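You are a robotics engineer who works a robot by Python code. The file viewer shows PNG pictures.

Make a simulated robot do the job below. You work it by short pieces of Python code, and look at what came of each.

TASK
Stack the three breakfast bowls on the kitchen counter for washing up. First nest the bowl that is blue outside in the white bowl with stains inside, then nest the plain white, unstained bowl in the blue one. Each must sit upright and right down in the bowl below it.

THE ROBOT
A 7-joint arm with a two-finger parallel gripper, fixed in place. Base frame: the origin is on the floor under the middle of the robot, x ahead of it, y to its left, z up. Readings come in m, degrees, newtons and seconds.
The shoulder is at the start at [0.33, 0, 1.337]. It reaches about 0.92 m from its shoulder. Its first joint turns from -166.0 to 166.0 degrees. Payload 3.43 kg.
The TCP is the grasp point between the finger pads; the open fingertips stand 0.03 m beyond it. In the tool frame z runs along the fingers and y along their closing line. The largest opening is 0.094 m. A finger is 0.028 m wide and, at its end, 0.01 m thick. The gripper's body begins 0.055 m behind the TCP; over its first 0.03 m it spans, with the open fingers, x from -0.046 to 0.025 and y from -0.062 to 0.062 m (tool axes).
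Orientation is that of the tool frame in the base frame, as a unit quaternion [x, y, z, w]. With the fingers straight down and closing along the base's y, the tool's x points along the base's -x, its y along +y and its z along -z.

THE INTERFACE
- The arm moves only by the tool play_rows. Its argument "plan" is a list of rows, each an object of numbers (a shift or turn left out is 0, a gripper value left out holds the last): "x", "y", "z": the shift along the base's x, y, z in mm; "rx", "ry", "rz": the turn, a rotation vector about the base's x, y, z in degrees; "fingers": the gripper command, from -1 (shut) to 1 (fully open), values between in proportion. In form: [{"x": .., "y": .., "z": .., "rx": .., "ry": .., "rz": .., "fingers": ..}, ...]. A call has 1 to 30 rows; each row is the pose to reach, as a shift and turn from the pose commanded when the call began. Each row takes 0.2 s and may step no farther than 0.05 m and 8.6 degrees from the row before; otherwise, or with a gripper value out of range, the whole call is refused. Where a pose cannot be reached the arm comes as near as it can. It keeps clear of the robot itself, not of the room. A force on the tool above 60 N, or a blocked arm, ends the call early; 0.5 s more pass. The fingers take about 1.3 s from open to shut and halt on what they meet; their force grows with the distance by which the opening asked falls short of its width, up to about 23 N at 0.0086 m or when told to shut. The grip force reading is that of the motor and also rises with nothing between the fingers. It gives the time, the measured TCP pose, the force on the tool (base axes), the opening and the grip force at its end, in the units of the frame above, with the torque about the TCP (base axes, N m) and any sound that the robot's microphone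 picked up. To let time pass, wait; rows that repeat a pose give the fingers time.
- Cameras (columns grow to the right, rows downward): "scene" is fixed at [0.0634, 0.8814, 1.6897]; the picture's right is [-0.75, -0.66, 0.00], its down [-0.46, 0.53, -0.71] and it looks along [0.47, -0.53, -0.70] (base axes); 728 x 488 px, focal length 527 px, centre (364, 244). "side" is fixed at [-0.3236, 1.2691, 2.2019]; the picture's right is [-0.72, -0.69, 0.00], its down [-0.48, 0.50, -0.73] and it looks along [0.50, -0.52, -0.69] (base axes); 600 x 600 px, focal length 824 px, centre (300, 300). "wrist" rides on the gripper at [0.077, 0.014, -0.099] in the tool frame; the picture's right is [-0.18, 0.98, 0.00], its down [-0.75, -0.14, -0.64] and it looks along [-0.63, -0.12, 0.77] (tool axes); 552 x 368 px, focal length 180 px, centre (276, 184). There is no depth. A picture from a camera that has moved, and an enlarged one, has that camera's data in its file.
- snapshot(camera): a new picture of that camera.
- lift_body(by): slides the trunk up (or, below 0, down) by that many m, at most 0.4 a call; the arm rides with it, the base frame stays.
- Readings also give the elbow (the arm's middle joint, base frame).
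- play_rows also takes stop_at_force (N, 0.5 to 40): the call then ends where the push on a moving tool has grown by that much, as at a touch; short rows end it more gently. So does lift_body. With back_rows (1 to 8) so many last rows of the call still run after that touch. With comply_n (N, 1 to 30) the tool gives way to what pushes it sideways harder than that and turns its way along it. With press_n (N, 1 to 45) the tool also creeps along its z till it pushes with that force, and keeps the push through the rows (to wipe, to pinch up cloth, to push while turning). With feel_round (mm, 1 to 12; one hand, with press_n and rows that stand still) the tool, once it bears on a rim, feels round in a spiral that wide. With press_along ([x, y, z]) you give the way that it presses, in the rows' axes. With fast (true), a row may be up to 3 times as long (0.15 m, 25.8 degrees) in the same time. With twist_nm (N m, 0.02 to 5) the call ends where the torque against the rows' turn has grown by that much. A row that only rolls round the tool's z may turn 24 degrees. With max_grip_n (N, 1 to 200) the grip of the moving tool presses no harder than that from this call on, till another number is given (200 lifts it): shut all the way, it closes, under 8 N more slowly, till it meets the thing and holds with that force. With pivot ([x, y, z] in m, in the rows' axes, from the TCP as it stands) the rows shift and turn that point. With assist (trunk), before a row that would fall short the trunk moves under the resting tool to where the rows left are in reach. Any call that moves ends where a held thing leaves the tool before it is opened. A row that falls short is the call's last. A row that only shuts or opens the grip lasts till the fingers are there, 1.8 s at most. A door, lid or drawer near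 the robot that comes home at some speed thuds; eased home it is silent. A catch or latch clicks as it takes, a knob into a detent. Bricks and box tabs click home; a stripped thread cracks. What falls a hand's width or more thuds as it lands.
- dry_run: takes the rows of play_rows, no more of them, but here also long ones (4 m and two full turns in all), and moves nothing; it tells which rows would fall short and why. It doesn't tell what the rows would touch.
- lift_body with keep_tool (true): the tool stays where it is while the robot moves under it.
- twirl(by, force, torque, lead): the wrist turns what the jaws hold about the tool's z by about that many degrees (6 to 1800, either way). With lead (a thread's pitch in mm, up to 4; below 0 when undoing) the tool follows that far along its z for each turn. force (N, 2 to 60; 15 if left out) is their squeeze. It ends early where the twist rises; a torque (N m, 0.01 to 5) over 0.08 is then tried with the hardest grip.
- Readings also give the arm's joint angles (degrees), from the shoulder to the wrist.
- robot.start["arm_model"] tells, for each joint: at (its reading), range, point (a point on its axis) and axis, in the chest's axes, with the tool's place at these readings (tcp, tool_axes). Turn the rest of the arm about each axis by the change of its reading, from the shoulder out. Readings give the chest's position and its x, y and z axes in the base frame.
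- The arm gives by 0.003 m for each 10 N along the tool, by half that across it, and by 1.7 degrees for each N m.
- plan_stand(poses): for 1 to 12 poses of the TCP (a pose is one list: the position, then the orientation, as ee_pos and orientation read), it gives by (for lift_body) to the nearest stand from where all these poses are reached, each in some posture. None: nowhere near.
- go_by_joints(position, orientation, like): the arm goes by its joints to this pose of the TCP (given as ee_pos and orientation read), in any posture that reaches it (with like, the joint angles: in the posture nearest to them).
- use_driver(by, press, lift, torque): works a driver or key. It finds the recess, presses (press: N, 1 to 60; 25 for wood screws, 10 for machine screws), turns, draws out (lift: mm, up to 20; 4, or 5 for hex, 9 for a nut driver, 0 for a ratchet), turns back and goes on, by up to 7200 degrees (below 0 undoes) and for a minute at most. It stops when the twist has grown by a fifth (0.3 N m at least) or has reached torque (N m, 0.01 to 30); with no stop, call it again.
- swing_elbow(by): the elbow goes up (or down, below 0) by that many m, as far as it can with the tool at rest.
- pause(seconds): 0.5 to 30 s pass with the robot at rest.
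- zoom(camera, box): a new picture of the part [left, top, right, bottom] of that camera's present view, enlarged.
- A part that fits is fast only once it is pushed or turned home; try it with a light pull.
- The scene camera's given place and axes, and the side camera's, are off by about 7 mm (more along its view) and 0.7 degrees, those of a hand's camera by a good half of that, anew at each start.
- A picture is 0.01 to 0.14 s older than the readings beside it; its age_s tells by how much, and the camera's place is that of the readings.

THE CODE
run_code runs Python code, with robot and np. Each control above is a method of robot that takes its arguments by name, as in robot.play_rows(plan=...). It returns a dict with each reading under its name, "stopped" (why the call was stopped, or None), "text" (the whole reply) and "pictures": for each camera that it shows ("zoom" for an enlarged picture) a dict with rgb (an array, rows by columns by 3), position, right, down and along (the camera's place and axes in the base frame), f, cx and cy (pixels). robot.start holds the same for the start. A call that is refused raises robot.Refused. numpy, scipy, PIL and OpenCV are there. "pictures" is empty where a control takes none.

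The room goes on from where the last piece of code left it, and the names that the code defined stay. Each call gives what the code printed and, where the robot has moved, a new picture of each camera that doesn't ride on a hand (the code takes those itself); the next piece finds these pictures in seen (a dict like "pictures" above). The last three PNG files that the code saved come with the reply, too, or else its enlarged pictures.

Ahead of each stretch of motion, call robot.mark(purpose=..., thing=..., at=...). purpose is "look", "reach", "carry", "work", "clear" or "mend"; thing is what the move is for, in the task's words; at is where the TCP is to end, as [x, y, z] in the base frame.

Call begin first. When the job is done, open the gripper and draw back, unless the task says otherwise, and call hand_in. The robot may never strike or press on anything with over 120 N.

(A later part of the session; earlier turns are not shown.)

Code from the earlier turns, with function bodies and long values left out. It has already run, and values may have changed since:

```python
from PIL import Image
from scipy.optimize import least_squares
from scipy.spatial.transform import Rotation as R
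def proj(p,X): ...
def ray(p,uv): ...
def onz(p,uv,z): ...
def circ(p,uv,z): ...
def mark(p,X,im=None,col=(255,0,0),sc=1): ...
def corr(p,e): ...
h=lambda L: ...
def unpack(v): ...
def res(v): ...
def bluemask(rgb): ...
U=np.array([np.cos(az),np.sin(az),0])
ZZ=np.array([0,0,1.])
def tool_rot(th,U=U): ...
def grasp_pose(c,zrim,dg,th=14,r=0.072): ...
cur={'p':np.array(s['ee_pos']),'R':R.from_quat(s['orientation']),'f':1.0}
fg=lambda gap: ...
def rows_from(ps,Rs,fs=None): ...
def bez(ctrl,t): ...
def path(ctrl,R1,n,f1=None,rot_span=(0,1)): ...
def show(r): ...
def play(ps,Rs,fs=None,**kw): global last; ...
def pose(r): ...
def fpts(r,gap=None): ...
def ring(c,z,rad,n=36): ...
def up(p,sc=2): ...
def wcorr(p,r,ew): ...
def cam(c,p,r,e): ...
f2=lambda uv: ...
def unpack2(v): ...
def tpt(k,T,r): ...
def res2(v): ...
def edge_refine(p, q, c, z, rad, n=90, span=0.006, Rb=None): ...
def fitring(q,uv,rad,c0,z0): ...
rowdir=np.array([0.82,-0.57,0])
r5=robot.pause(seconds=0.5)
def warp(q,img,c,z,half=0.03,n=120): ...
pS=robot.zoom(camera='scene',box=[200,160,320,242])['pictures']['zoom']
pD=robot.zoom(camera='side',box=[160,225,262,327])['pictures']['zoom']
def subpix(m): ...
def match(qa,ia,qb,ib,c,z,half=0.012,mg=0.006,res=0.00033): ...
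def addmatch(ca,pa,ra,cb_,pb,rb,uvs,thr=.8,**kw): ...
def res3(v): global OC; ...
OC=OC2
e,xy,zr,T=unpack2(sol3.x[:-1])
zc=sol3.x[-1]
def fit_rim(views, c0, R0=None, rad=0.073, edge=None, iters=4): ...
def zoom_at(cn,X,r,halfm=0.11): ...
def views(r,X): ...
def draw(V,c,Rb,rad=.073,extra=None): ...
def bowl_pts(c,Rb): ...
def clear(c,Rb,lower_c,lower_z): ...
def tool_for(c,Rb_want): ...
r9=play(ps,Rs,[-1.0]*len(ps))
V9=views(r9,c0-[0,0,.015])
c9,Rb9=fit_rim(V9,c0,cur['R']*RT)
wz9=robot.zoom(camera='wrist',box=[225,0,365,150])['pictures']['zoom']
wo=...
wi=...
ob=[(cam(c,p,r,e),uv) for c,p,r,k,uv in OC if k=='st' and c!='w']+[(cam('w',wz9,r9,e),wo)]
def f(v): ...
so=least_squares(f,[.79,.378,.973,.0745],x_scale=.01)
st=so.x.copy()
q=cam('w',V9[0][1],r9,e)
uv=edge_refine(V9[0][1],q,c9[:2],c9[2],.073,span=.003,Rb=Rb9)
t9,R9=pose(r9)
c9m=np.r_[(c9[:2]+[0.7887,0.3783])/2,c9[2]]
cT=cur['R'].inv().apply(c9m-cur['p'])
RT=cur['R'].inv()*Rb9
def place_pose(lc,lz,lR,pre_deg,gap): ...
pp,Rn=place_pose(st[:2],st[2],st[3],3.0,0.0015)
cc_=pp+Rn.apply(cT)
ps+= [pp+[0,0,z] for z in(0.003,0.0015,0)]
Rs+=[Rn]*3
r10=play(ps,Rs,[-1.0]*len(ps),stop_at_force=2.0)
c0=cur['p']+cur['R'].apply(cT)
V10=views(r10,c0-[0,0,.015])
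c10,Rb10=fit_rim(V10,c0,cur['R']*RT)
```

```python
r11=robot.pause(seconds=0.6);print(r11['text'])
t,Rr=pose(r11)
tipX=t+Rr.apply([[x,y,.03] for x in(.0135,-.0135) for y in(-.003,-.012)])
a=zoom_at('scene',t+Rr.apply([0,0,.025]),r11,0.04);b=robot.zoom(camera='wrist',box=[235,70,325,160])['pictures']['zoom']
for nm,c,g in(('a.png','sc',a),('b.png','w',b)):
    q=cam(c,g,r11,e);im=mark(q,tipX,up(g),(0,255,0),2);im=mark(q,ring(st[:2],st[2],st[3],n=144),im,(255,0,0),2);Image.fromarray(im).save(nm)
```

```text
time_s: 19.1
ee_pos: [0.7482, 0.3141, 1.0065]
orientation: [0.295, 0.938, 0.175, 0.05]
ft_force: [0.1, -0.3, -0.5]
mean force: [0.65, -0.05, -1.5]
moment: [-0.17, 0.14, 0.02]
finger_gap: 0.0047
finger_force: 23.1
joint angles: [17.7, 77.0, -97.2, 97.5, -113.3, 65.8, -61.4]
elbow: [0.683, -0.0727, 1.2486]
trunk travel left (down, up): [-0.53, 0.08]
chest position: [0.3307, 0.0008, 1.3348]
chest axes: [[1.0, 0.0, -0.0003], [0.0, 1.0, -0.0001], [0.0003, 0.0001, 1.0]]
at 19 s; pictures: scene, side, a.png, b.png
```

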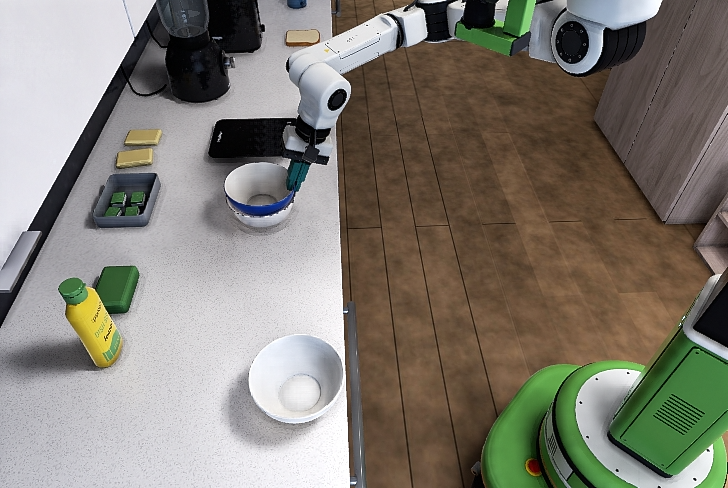

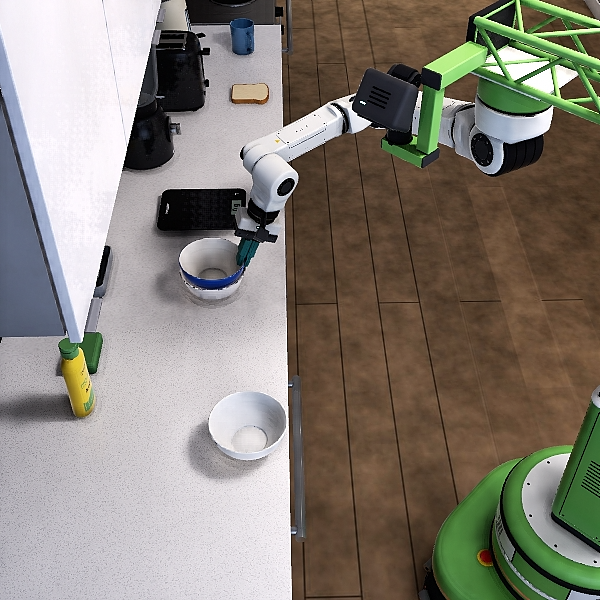

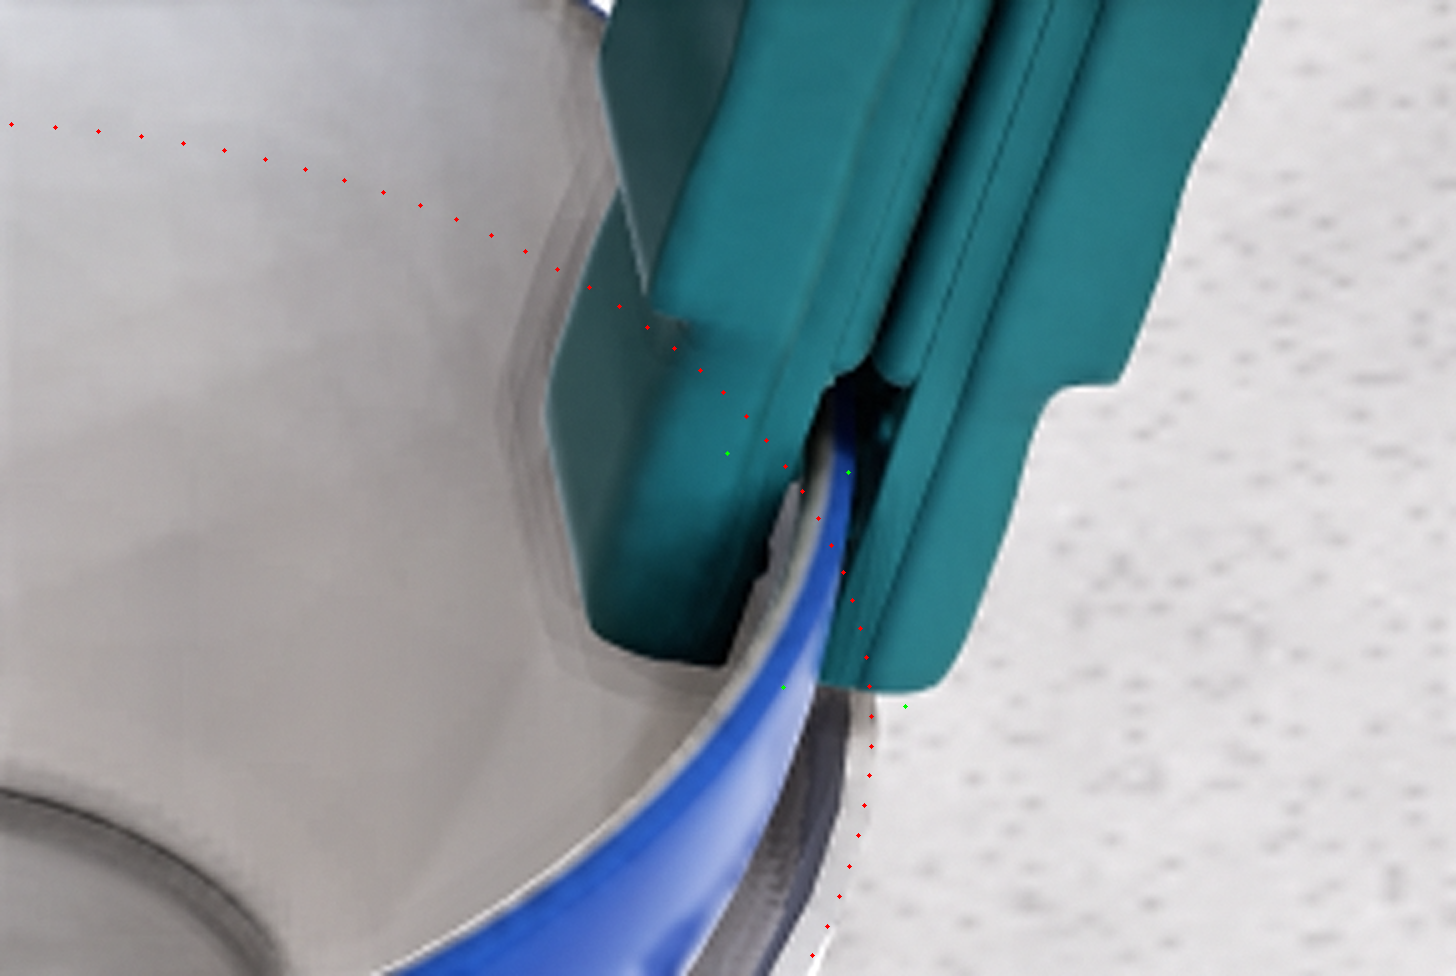

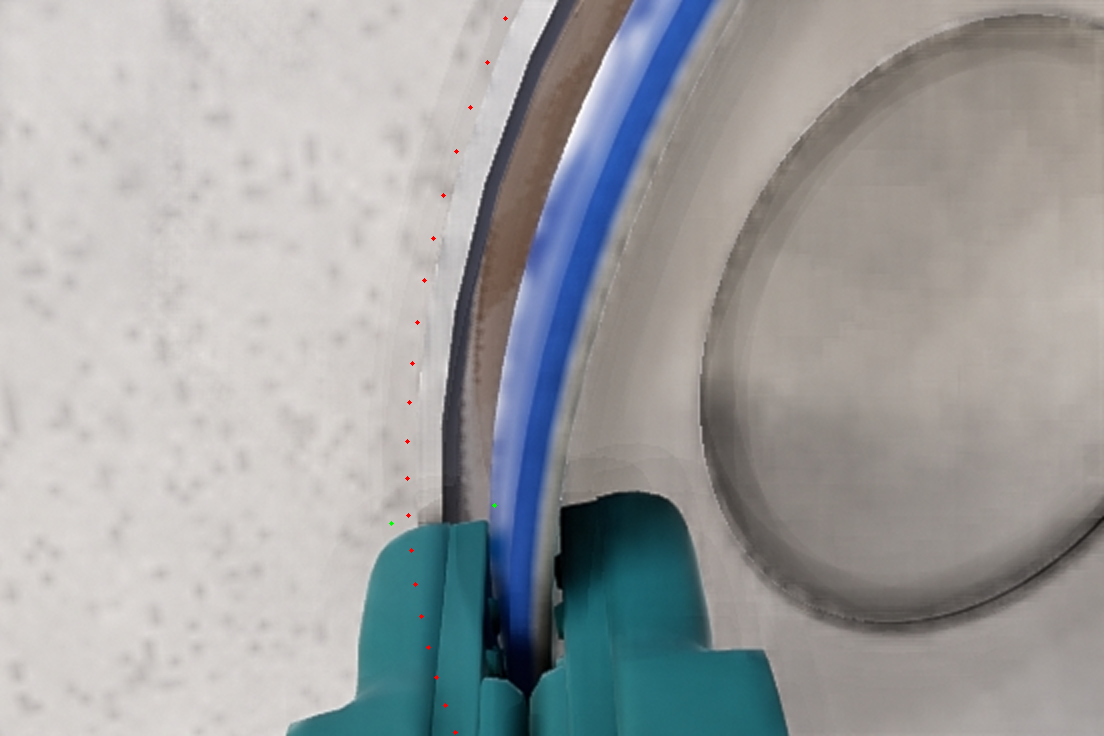

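```python
robot.mark(purpose='clear',thing='bowl that is blue outside',at=[float(a) for a in cur['p']+[0,0,.001]])
p1=cur['p']+[0,0,0.001]
r12=play([p1,p1,p1,p1],[cur['R']]*4,[fg(0.030)]*4)
c0=np.r_[st[:2],0.986];V12=views(r12,c0)
c12,Rb12=fit_rim(V12,c0,R.identity(),iters=6);draw(V12,c12,Rb12,extra=ring(st[:2],st[2],st[3],n=72))
```

```text
time_s: 20.4
ee_pos: [0.7482, 0.314, 1.006]
orientation: [0.295, 0.938, 0.175, 0.05]
ft_force: [-1.2, 0.1, -0.2]
mean force: [-0.24, 0.11, -0.11]
moment: [0.0, -0.01, 0.0]
finger_gap: 0.0296
finger_force: 0.1
joint angles: [17.7, 77.1, -97.1, 97.4, -113.2, 65.8, -61.4]
elbow: [0.6864, -0.0717, 1.2457]
joints allow a turn about the tool's z of: [280.0, -120.0]
trunk travel left (down, up): [-0.53, 0.08]
chest position: [0.3307, 0.0008, 1.3348]
chest axes: [[1.0, 0.0, -0.0002], [0.0, 1.0, -0.0001], [0.0002, 0.0001, 1.0]]
centre [0.7929 0.3757 0.9966] far side up -0.1 deg, row-side tilt -0.1 deg n [30, 57, 60] med res mm 0.08
at 20 s; pictures: scene, side, a.png, b.png, c.png
```

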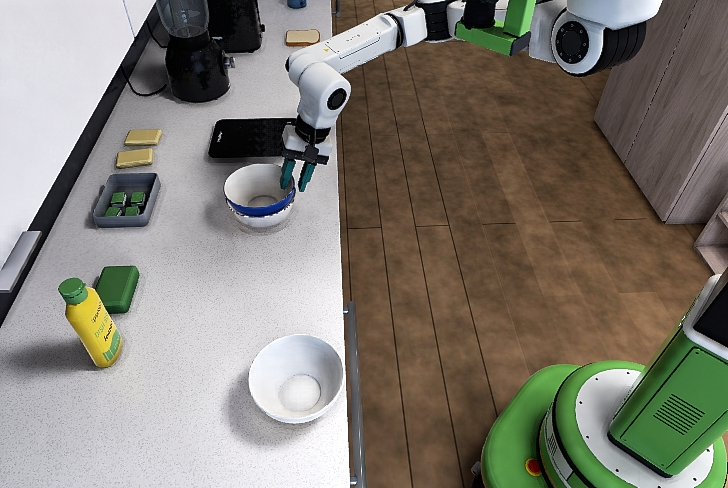

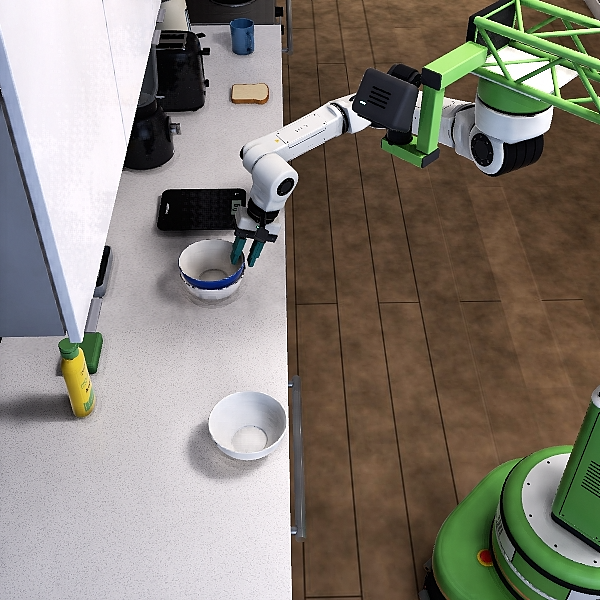

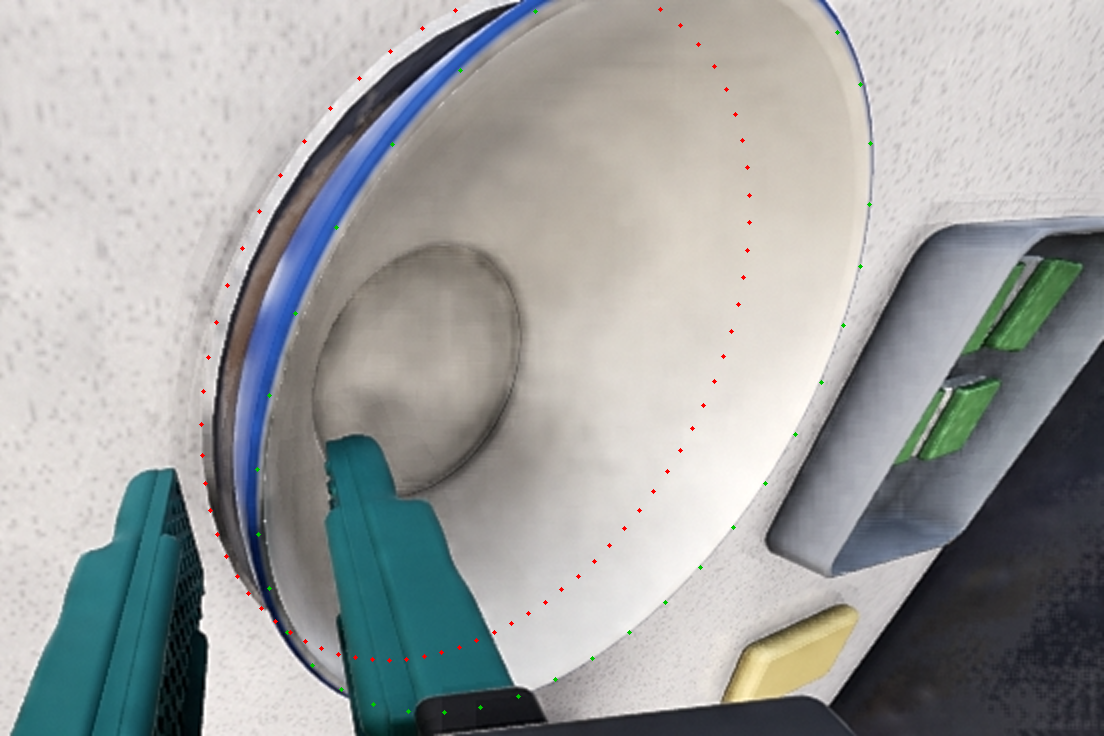

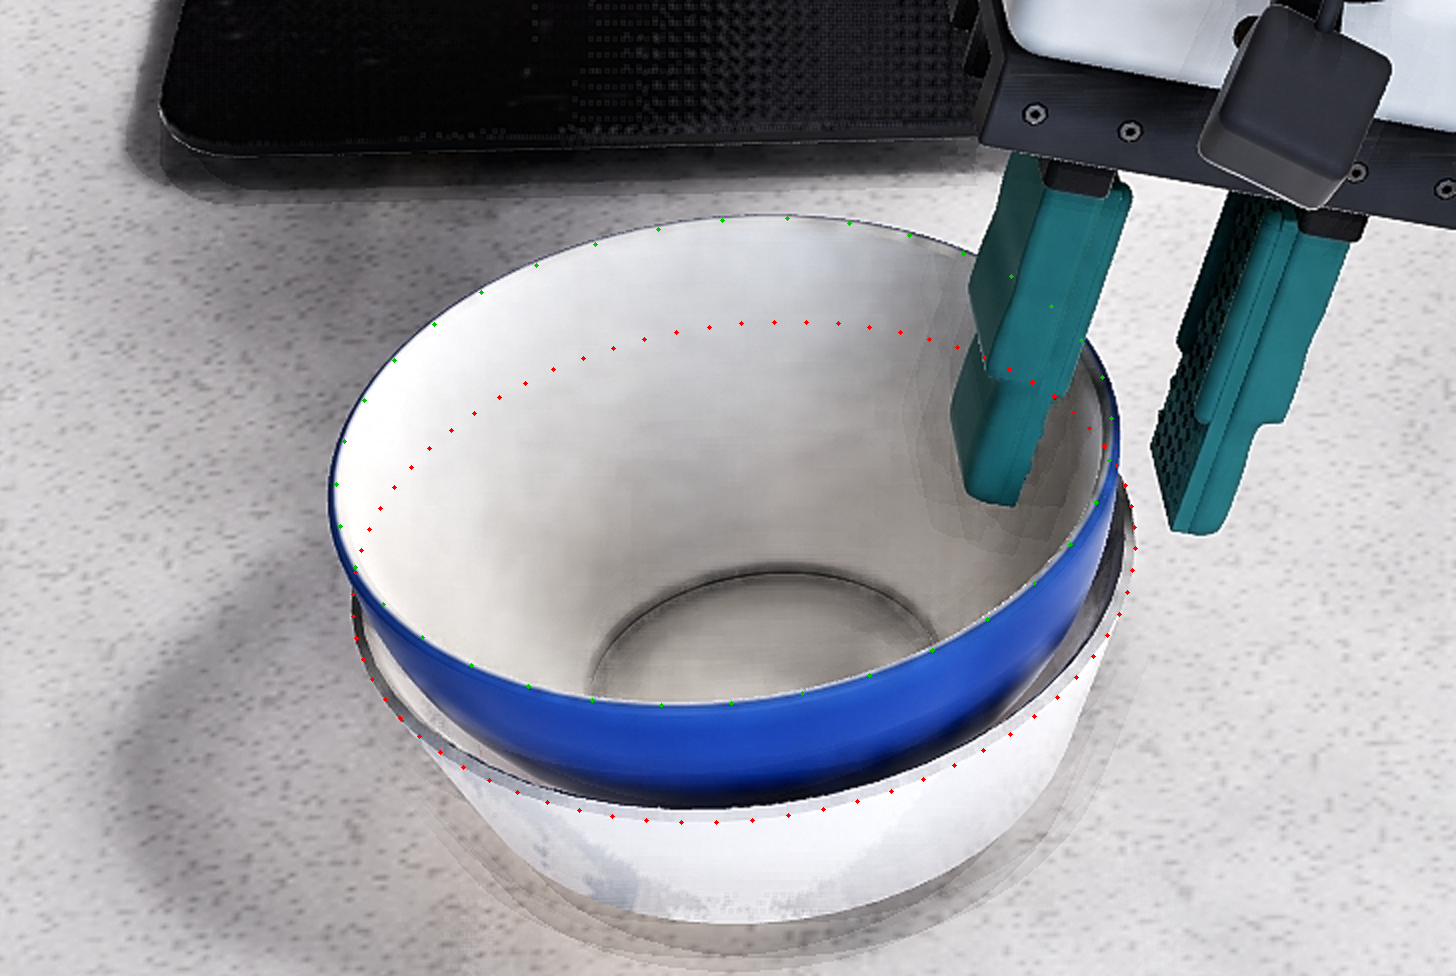

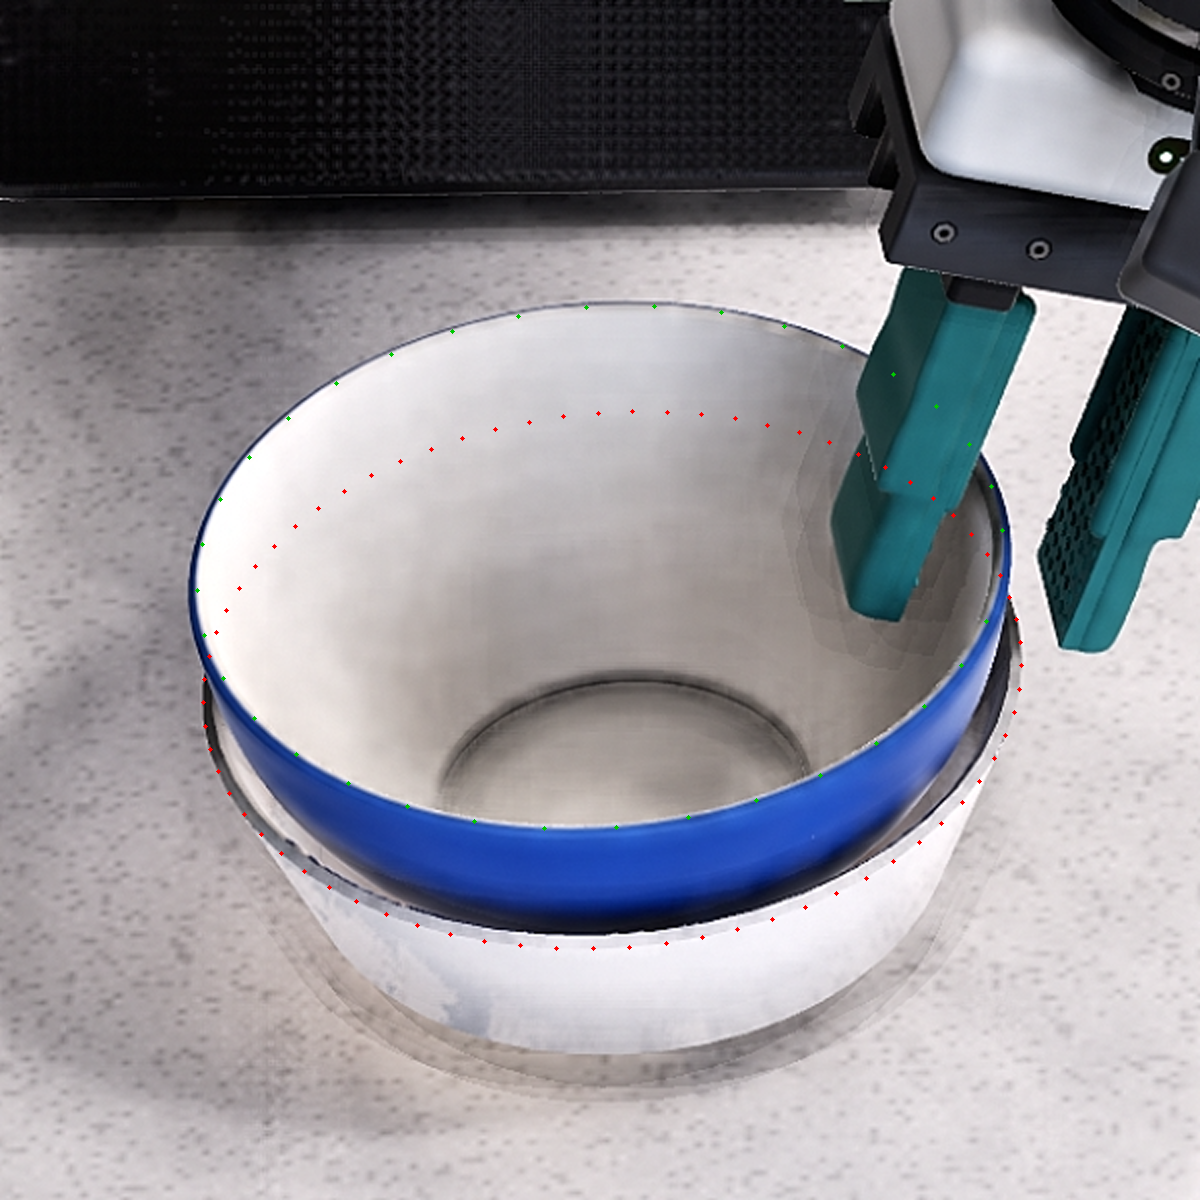

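```python
qS,qD=cam('sc',pS,r5,e),cam('sd',pD,r5,e)
def height_at(uv,z0):
    z=z0
    for it in range(3):
        c_=onz(qS,[uv],z)[0];o,mx=match(qS,pS['rgb'],qD,pD['rgb'],c_,z,half=.006,mg=.004)
        if o is None: return None
        ub=proj(qD,c_+np.r_[o,0])[0]
        zs=np.arange(.88,1.0,.0002);d=[np.linalg.norm(onz(qS,[uv],a)-onz(qD,[ub],a)) for a in zs];z=zs[np.argmin(d)]
    X=onz(qS,[uv],z)[0];return round(z,4),round(float(mx),2),round(float(np.linalg.norm(X[:2]-st[:2])),3)
for uv in[(835,560),(820,520),(810,450),(700,420),(680,440),(815,630),(810,600),(990,480),(975,540),(620,480),(560,480),(790,280),(1040,360)]:
    print(uv,height_at(np.array(uv)/2,0.93))
for k in('stm',):
    for c,p,r,kk,uv in OC:
        if kk==k:
            q=cam(c,p,r,e);so=least_squares(lambda v:np.linalg.norm(onz(q,uv,v[0])[:,:2]-st[:2],axis=1)-v[1],[.93,.056],x_scale=.01);print('crease',c,so.x)
print('blue foot z',c12[2]-(zr['bl'][0]-zc))
```

```text
(835, 560) (np.float64(0.9628), 0.68, 0.038)
(820, 520) (np.float64(0.9544), 0.75, 0.018)
(810, 450) None
(700, 420) (np.float64(0.9428), 0.53, 0.033)
(680, 440) (np.float64(0.9488), 0.41, 0.023)
(815, 630) (np.float64(0.9624), 0.57, 0.054)
(810, 600) (np.float64(0.9556), 0.69, 0.038)
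(990, 480) (np.float64(0.935), 0.69, 0.045)
(975, 540) None
(620, 480) (np.float64(0.945), 0.75, 0.028)
(560, 480) None
(790, 280) (np.float64(0.9464), 0.63, 0.066)
(1040, 360) (np.float64(0.9726), 0.66, 0.054)
crease sc [0.9323 0.0564]
crease sd [0.9321 0.0563]
blue foot z 0.9292094521857573
at 20 s; pictures: none, as the robot has not moved
```

```python
zw=0.978
pg,Rg=grasp_pose(xy['wh'],zw,0.020,th=18,r=0.0723)
pre=pg-Rg.apply([0,0,0.040])
out=cur['p']-cur['R'].apply([0,0,0.036])
robot.mark(purpose='clear',thing='bowl that is blue outside',at=[float(a) for a in out])
ax0=-cur['R'].apply([0,0,1]);ax1=-Rg.apply([0,0,1])
ps,Rs,_=path([cur['p']+ax0*0.085,cur['p']+ax0*0.09,pre+ax1*0.075,pre+ax1*0.05,pre],Rg,16)
for p_,R_ in zip(ps,Rs):
    tips=p_+R_.apply([[x,y,.03] for x in(-.014,.014) for y in(-.025,-.015,.015,.025)])
    d=np.hypot(np.linalg.norm(tips[:,:2]-c12[:2],axis=1)-.073,tips[:,2]-c12[2]).min()
    print(p_,round(tips[:,2].min(),3),round(d*1000))
print(np.linalg.norm(np.diff(np.array([cur['p']]+ps),axis=0),axis=1).max())
print(robot.dry_run(plan=rows_from(ps,Rs))['text'])
```

```text
[0.7451 0.3096 1.0218] 0.985 14
[0.7371 0.3056 1.0422] 1.005 24
[0.717  0.3103 1.0611] 1.024 42
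[0.6887 0.324  1.072 ] 1.035 55
[0.6566 0.3423 1.0784] 1.041 71
[0.6223 0.3633 1.0822] 1.045 94
[0.5865 0.3861 1.0843] 1.047 125
[0.5501 0.4098 1.0849] 1.048 161
[0.5139 0.4339 1.0844] 1.048 199
[0.4789 0.4578 1.0826] 1.046 237
[0.4458 0.4809 1.0795] 1.043 274
[0.4157 0.5026 1.0749] 1.038 309
[0.3898 0.5225 1.068 ] 1.032 339
[0.3702 0.5398 1.0571] 1.021 362
[0.3627 0.5514 1.0401] 1.004 372
[0.3644 0.5559 1.0256] 0.989 372
0.04346332325784825
every row is in reach
at 20 s; pictures: scene, side
```

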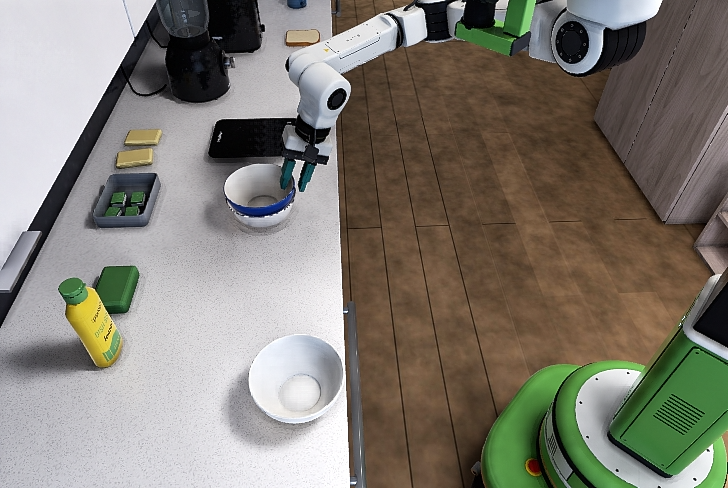

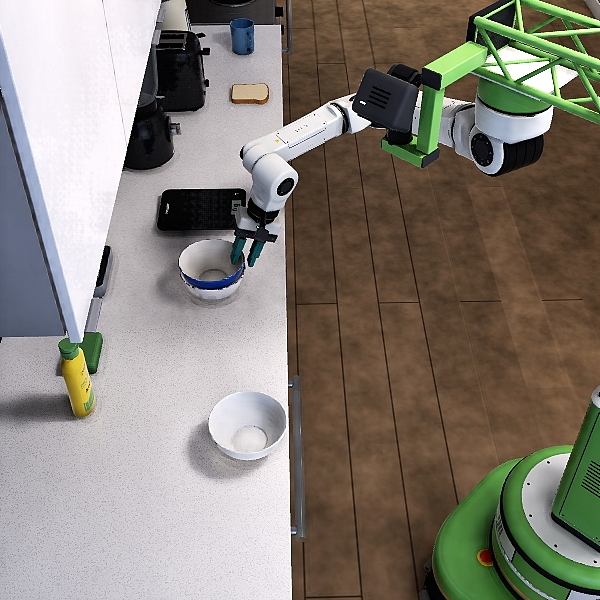

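```python
robot.mark(purpose='reach',thing='plain white, unstained bowl',at=[float(a) for a in pg])
r13=play(ps,Rs,[fg(0.030)]*len(ps))
cw=np.r_[xy['wh'],zw];V13=views(r13,cw)
draw(V13,cw,R.identity(),rad=.0749,extra=ring(xy['wh'],*zr['whb']))
```

```text
time_s: 24.0
ee_pos: [0.3653, 0.5557, 1.0246]
orientation: [0.299, 0.941, 0.151, 0.046]
ft_force: [0.7, -1.2, -0.7]
moment: [0.0, 0.01, 0.03]
finger_gap: 0.0296
finger_force: 0.1
joint angles: [-43.7, 78.4, -91.4, 88.5, -119.4, 84.5, -11.1]
elbow: [0.5656, 0.2761, 1.2555]
joints allow a turn about the tool's z of: [210.0, -60.0]
trunk travel left (down, up): [-0.53, 0.08]
chest position: [0.3311, -0.0001, 1.3325]
chest axes: [[1.0, 0.0001, -0.0001], [-0.0001, 1.0, -0.0002], [0.0001, 0.0002, 1.0]]
at 24 s; pictures: scene, side, a.png, b.png, c.png
```

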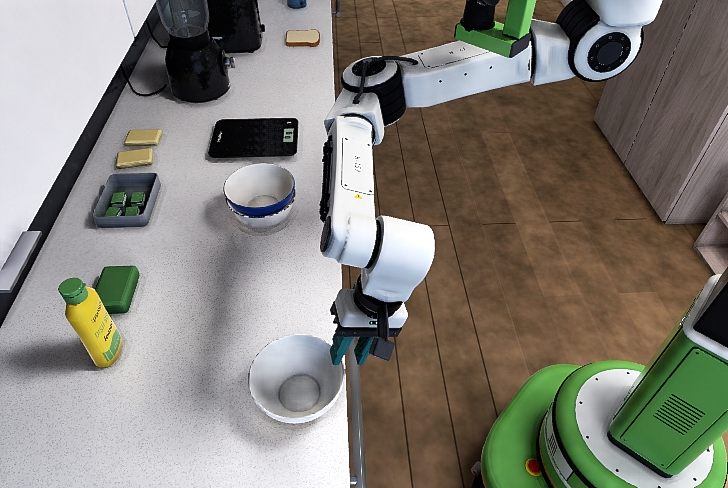

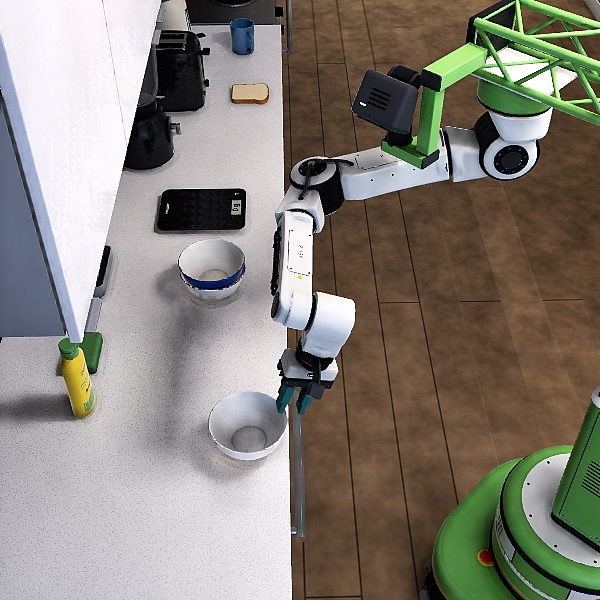

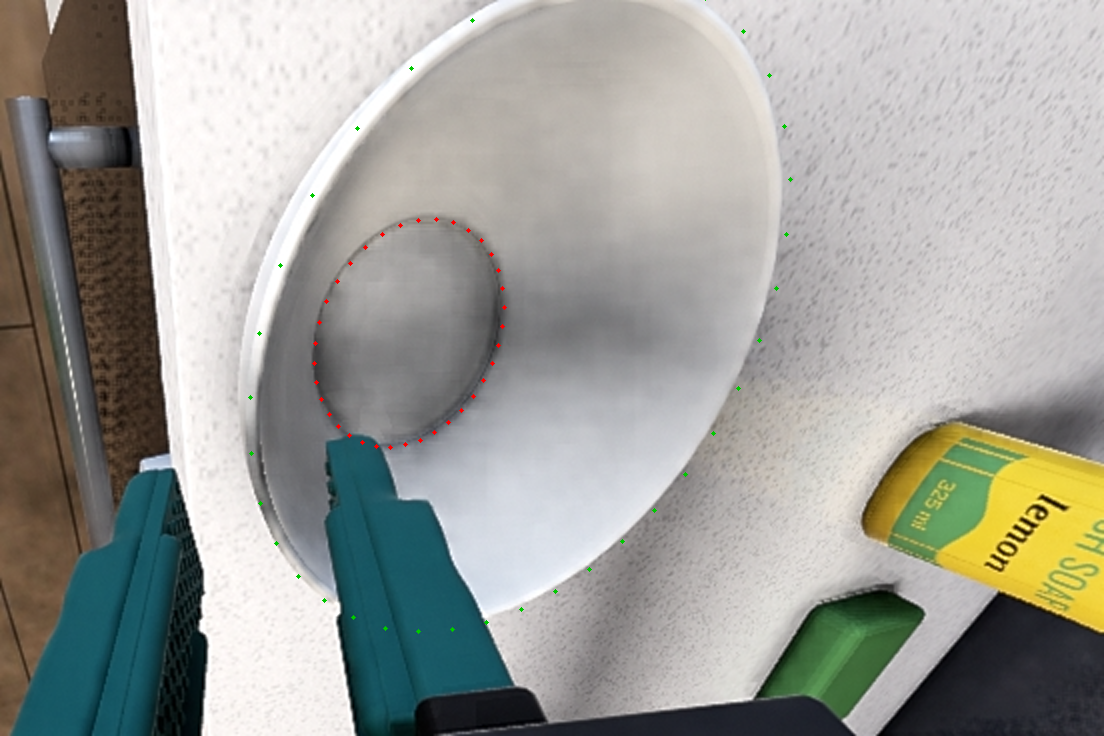

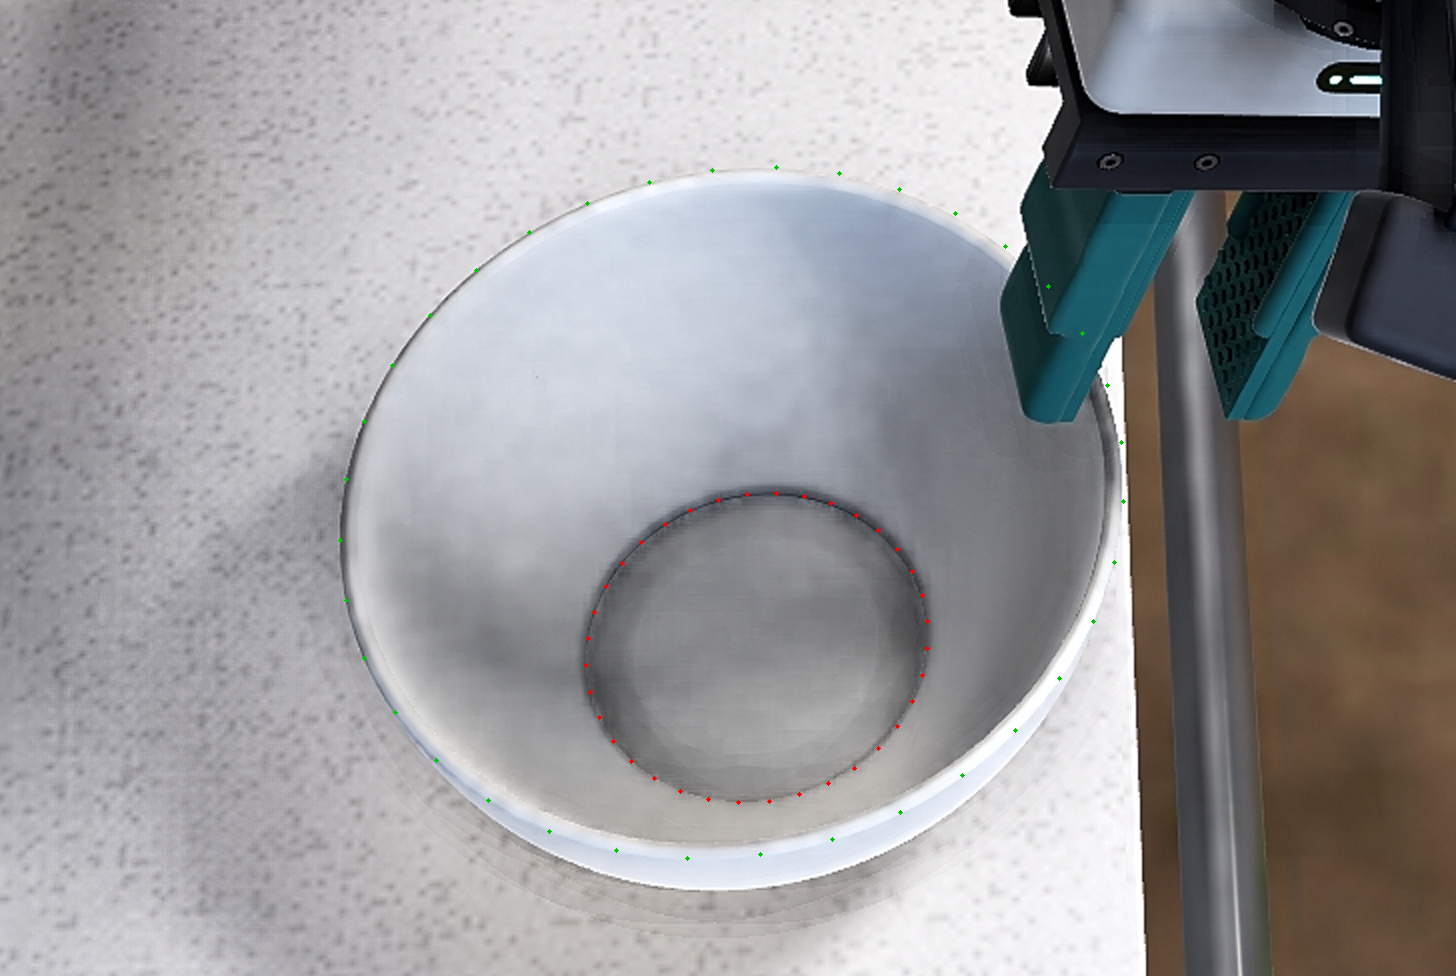

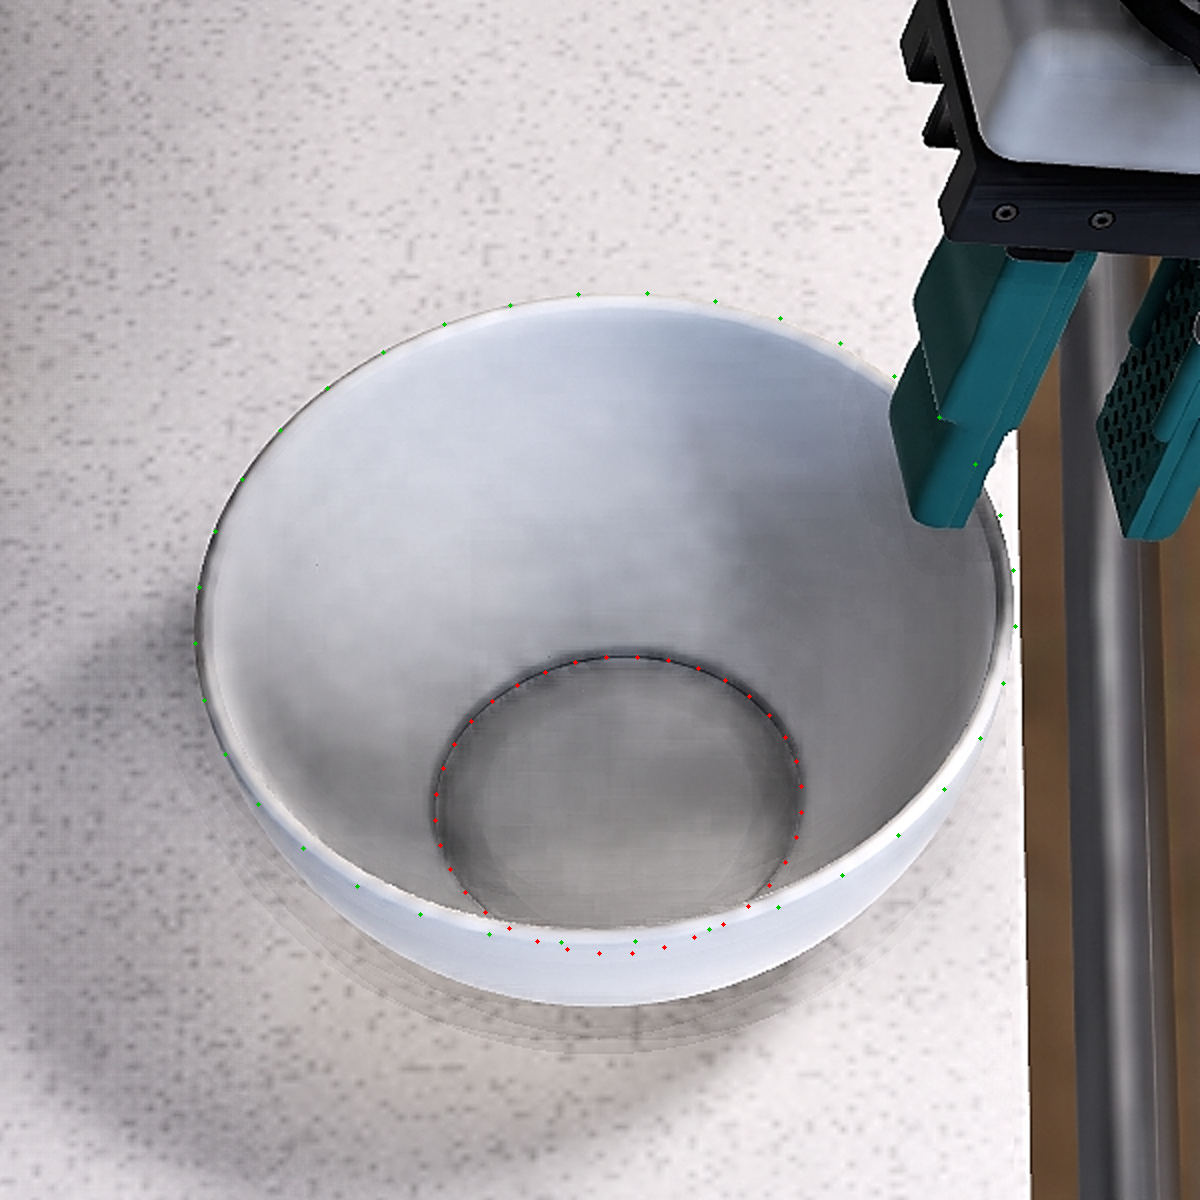

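```python
zw=0.9772
pg,Rg=grasp_pose(xy['wh']+U[:2]*0.0003,zw,0.020,th=18.5,r=0.0723)
robot.mark(purpose='reach',thing='plain white, unstained bowl',at=[float(a) for a in pg])
ps,Rs,_=path([pg],Rg,4)
r14=play(ps+[pg],Rs+[Rg],[fg(0.030)]*4+[-1.0])
cw=np.r_[xy['wh'],zw];V14=views(r14,cw)
draw(V14[:2],cw,R.identity(),rad=.0747,extra=ring(xy['wh'],*zr['whb']))
```

```text
time_s: 26.3
ee_pos: [0.3712, 0.5675, 0.9871]
orientation: [0.3, 0.941, 0.152, 0.045]
ft_force: [0.9, 1.1, 2.1]
moment: [0.06, -0.02, -0.01]
finger_gap: 0.0038
finger_force: 22.9
joint angles: [-44.3, 74.9, -92.8, 84.0, -122.6, 81.0, -13.4]
elbow: [0.5569, 0.2789, 1.2356]
joints allow a turn about the tool's z of: [210.0, -90.0]
trunk travel left (down, up): [-0.53, 0.08]
chest position: [0.3297, 0.0004, 1.3329]
chest axes: [[1.0, 0.0, -0.0001], [0.0, 1.0, -0.0002], [0.0001, 0.0002, 1.0]]
at 26 s; pictures: scene, side, a.png, b.png
```

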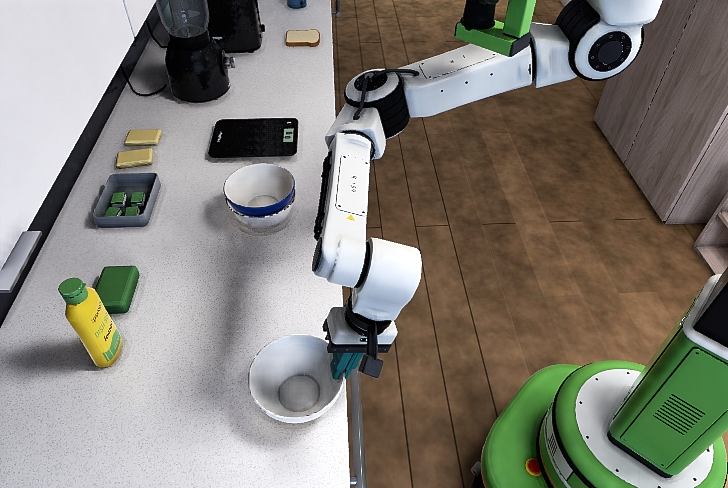

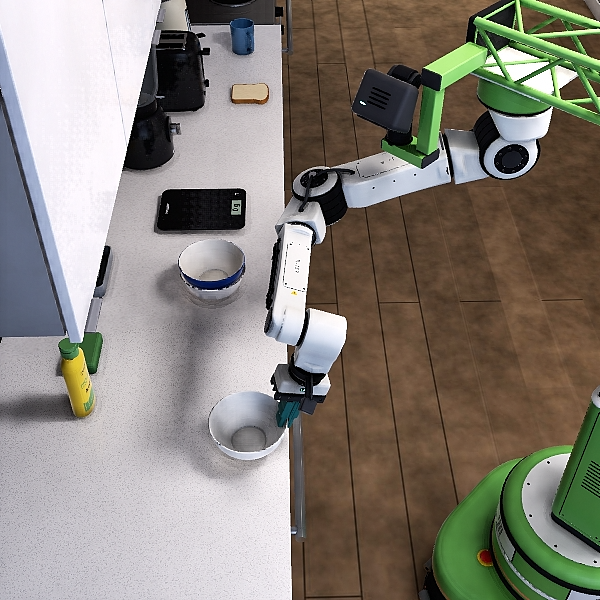

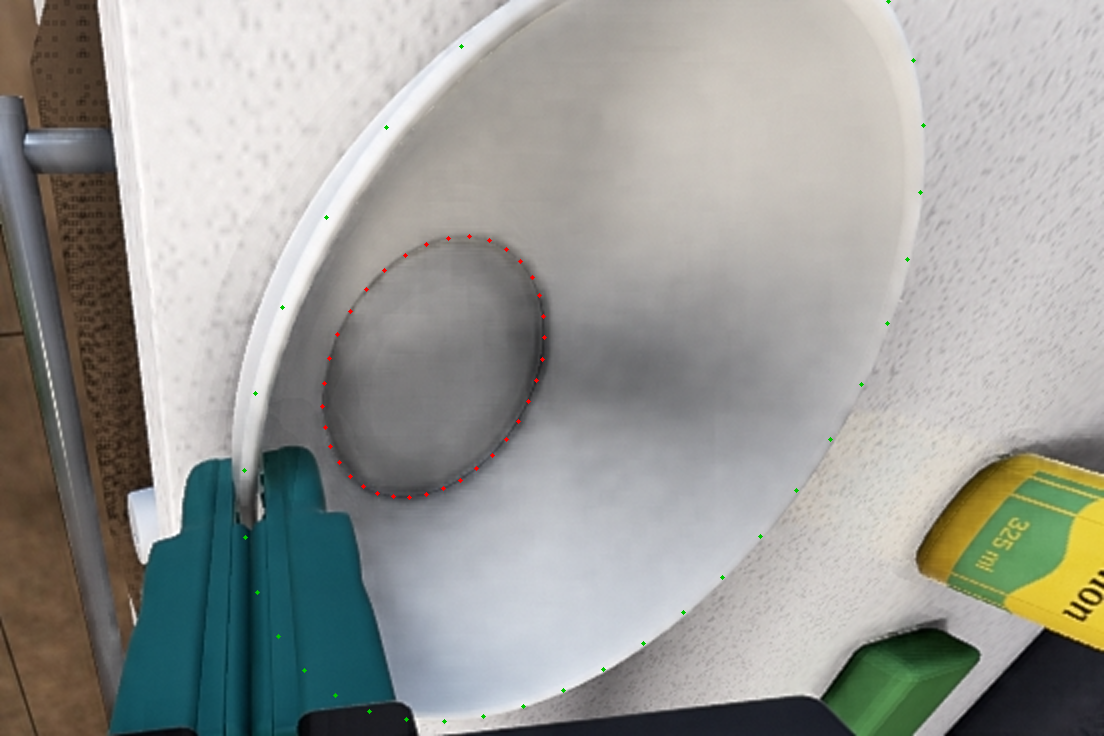

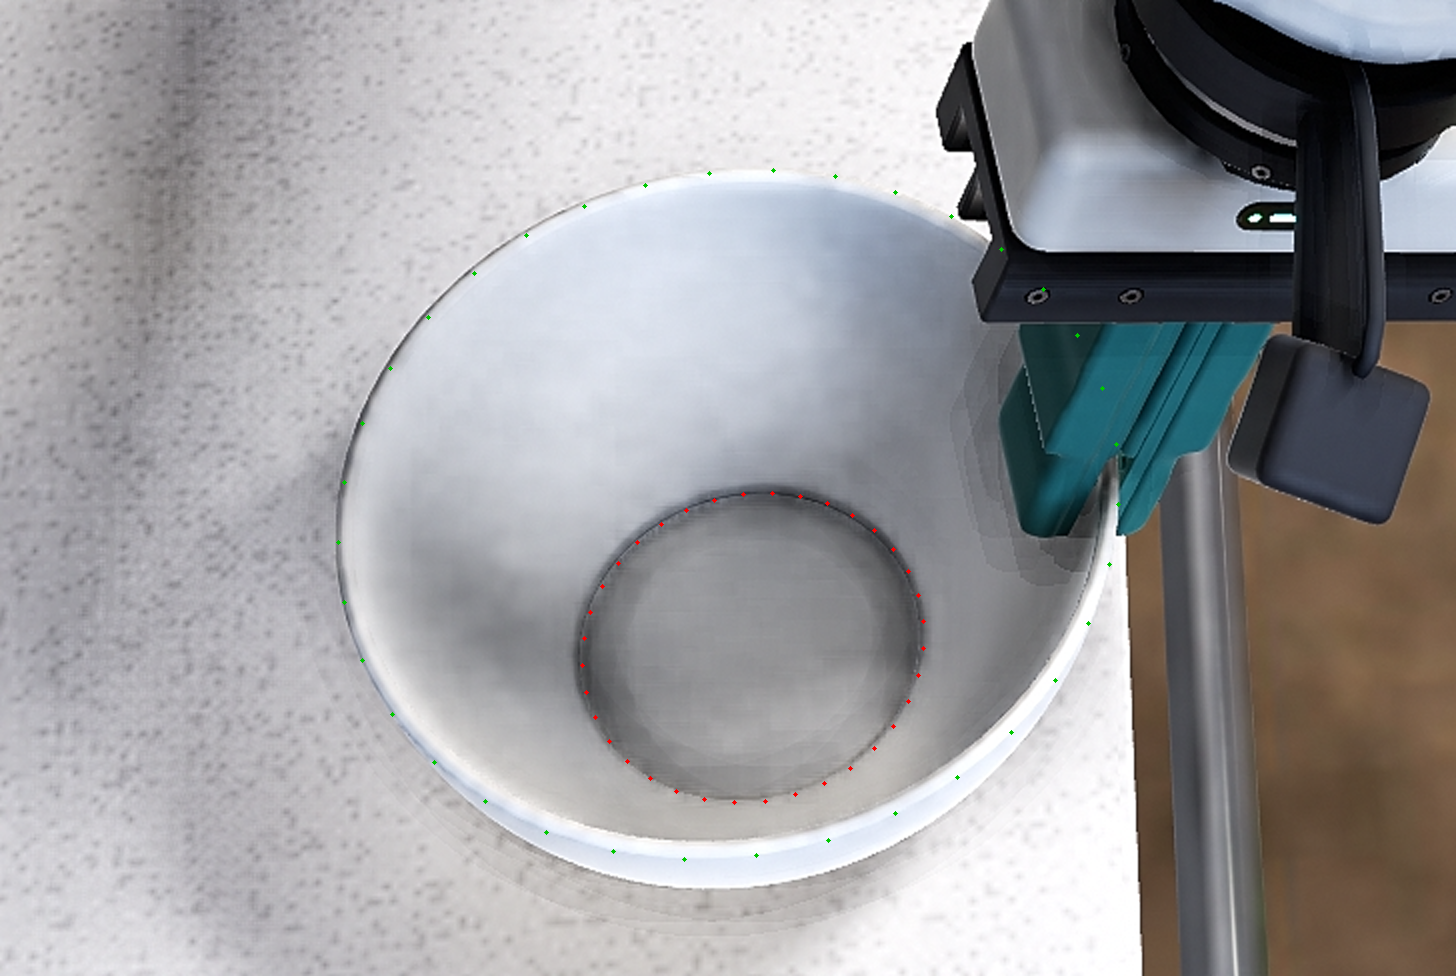

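```python
cT=cur['R'].inv().apply(np.r_[xy['wh'],zw]-cur['p']);RT=cur['R'].inv()
cB,zB=c12[:2].copy(),c12[2]
pt=np.r_[cB,zB+0.046]-cur['R'].apply(cT)
robot.mark(purpose='carry',thing='plain white, unstained bowl',at=[float(a) for a in pt-[0,0,0.026]])
ps,Rs,_=path([cur['p']+[0,0,0.022]],cur['R'],3)
r15=play(ps,Rs,[-1.0]*3)
ok=r15['stopped'] is None and r15['finger_force']>20 and 0.0025<r15['finger_gap']<0.0055 and np.dot(r15['moment'],rowdir)<-0.12
print('held',ok)
if ok:
    ps,Rs,_=path([cur['p']+np.r_[0.02,-0.005,0.08],pt+np.r_[-rowdir[:2]*0.08,0.075],pt+[0,0,0.085],pt],cur['R'],20)
    cl=[clear(p_+R_.apply(cT),R_*RT,cB,zB) for p_,R_ in zip(ps,Rs)]
    print(np.round(np.array(cl)*1000),np.round([p[2] for p in ps],3),np.linalg.norm(np.diff(np.array([cur['p']]+ps),axis=0),axis=1).max())
    dr=robot.dry_run(plan=rows_from(ps,Rs,[-1.0]*len(ps)))['text'];print(dr)
    if min(cl)>0.013 and 'every row' in dr:
        r16=play(ps,Rs,[-1.0]*len(ps))
        c0=cur['p']+cur['R'].apply(cT);V16=views(r16,c0-[0,0,.015])
        draw(V16,c0,R.identity(),rad=.0747,extra=np.vstack([ring(cB,zB,.073,72),ring(c0[:2],c0[2]-.058,.0344)]))
```

```text
time_s: 27.7
ee_pos: [0.3713, 0.566, 1.0084]
orientation: [0.299, 0.941, 0.153, 0.045]
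ft_force: [-0.1, -0.8, -3.6]
moment: [-0.18, 0.13, 0.0]
finger_gap: 0.0038
finger_force: 23.2
joint angles: [-43.8, 76.6, -91.8, 85.7, -121.1, 82.6, -13.1]
elbow: [0.5627, 0.2789, 1.2467]
joints allow a turn about the tool's z of: [210.0, -70.0]
trunk travel left (down, up): [-0.53, 0.08]
chest position: [0.3297, 0.0005, 1.3328]
chest axes: [[1.0, 0.0, -0.0002], [0.0, 1.0, -0.0002], [0.0002, 0.0002, 1.0]]
held True
[303. 293. 278. 259. 237. 213. 187. 160. 133. 107.  83.  59.  40.  38.
  37.  31.  29.  30.  23.  16.] [1.019 1.031 1.042 1.053 1.063 1.072 1.08  1.088 1.095 1.1   1.105 1.109
 1.111 1.112 1.11  1.105 1.094 1.079 1.063 1.052] 0.03395463685007403
every row is in reach
time_s: 32.1
ee_pos: [0.7504, 0.3129, 1.0505]
orientation: [0.3, 0.941, 0.153, 0.045]
ft_force: [0.2, -0.1, -3.2]
moment: [-0.21, 0.13, 0.0]
finger_gap: 0.0038
finger_force: 23.3
joint angles: [16.8, 79.6, -92.1, 97.8, -108.8, 72.9, -62.2]
elbow: [0.6871, -0.0707, 1.2634]
joints allow a turn about the tool's z of: [270.0, -110.0]
trunk travel left (down, up): [-0.53, 0.08]
chest position: [0.3299, 0.0003, 1.3332]
chest axes: [[1.0, 0.0, -0.0003], [0.0, 1.0, -0.0001], [0.0003, 0.0001, 1.0]]
at 32 s; pictures: scene, side, a.png, b.png, c.png
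```

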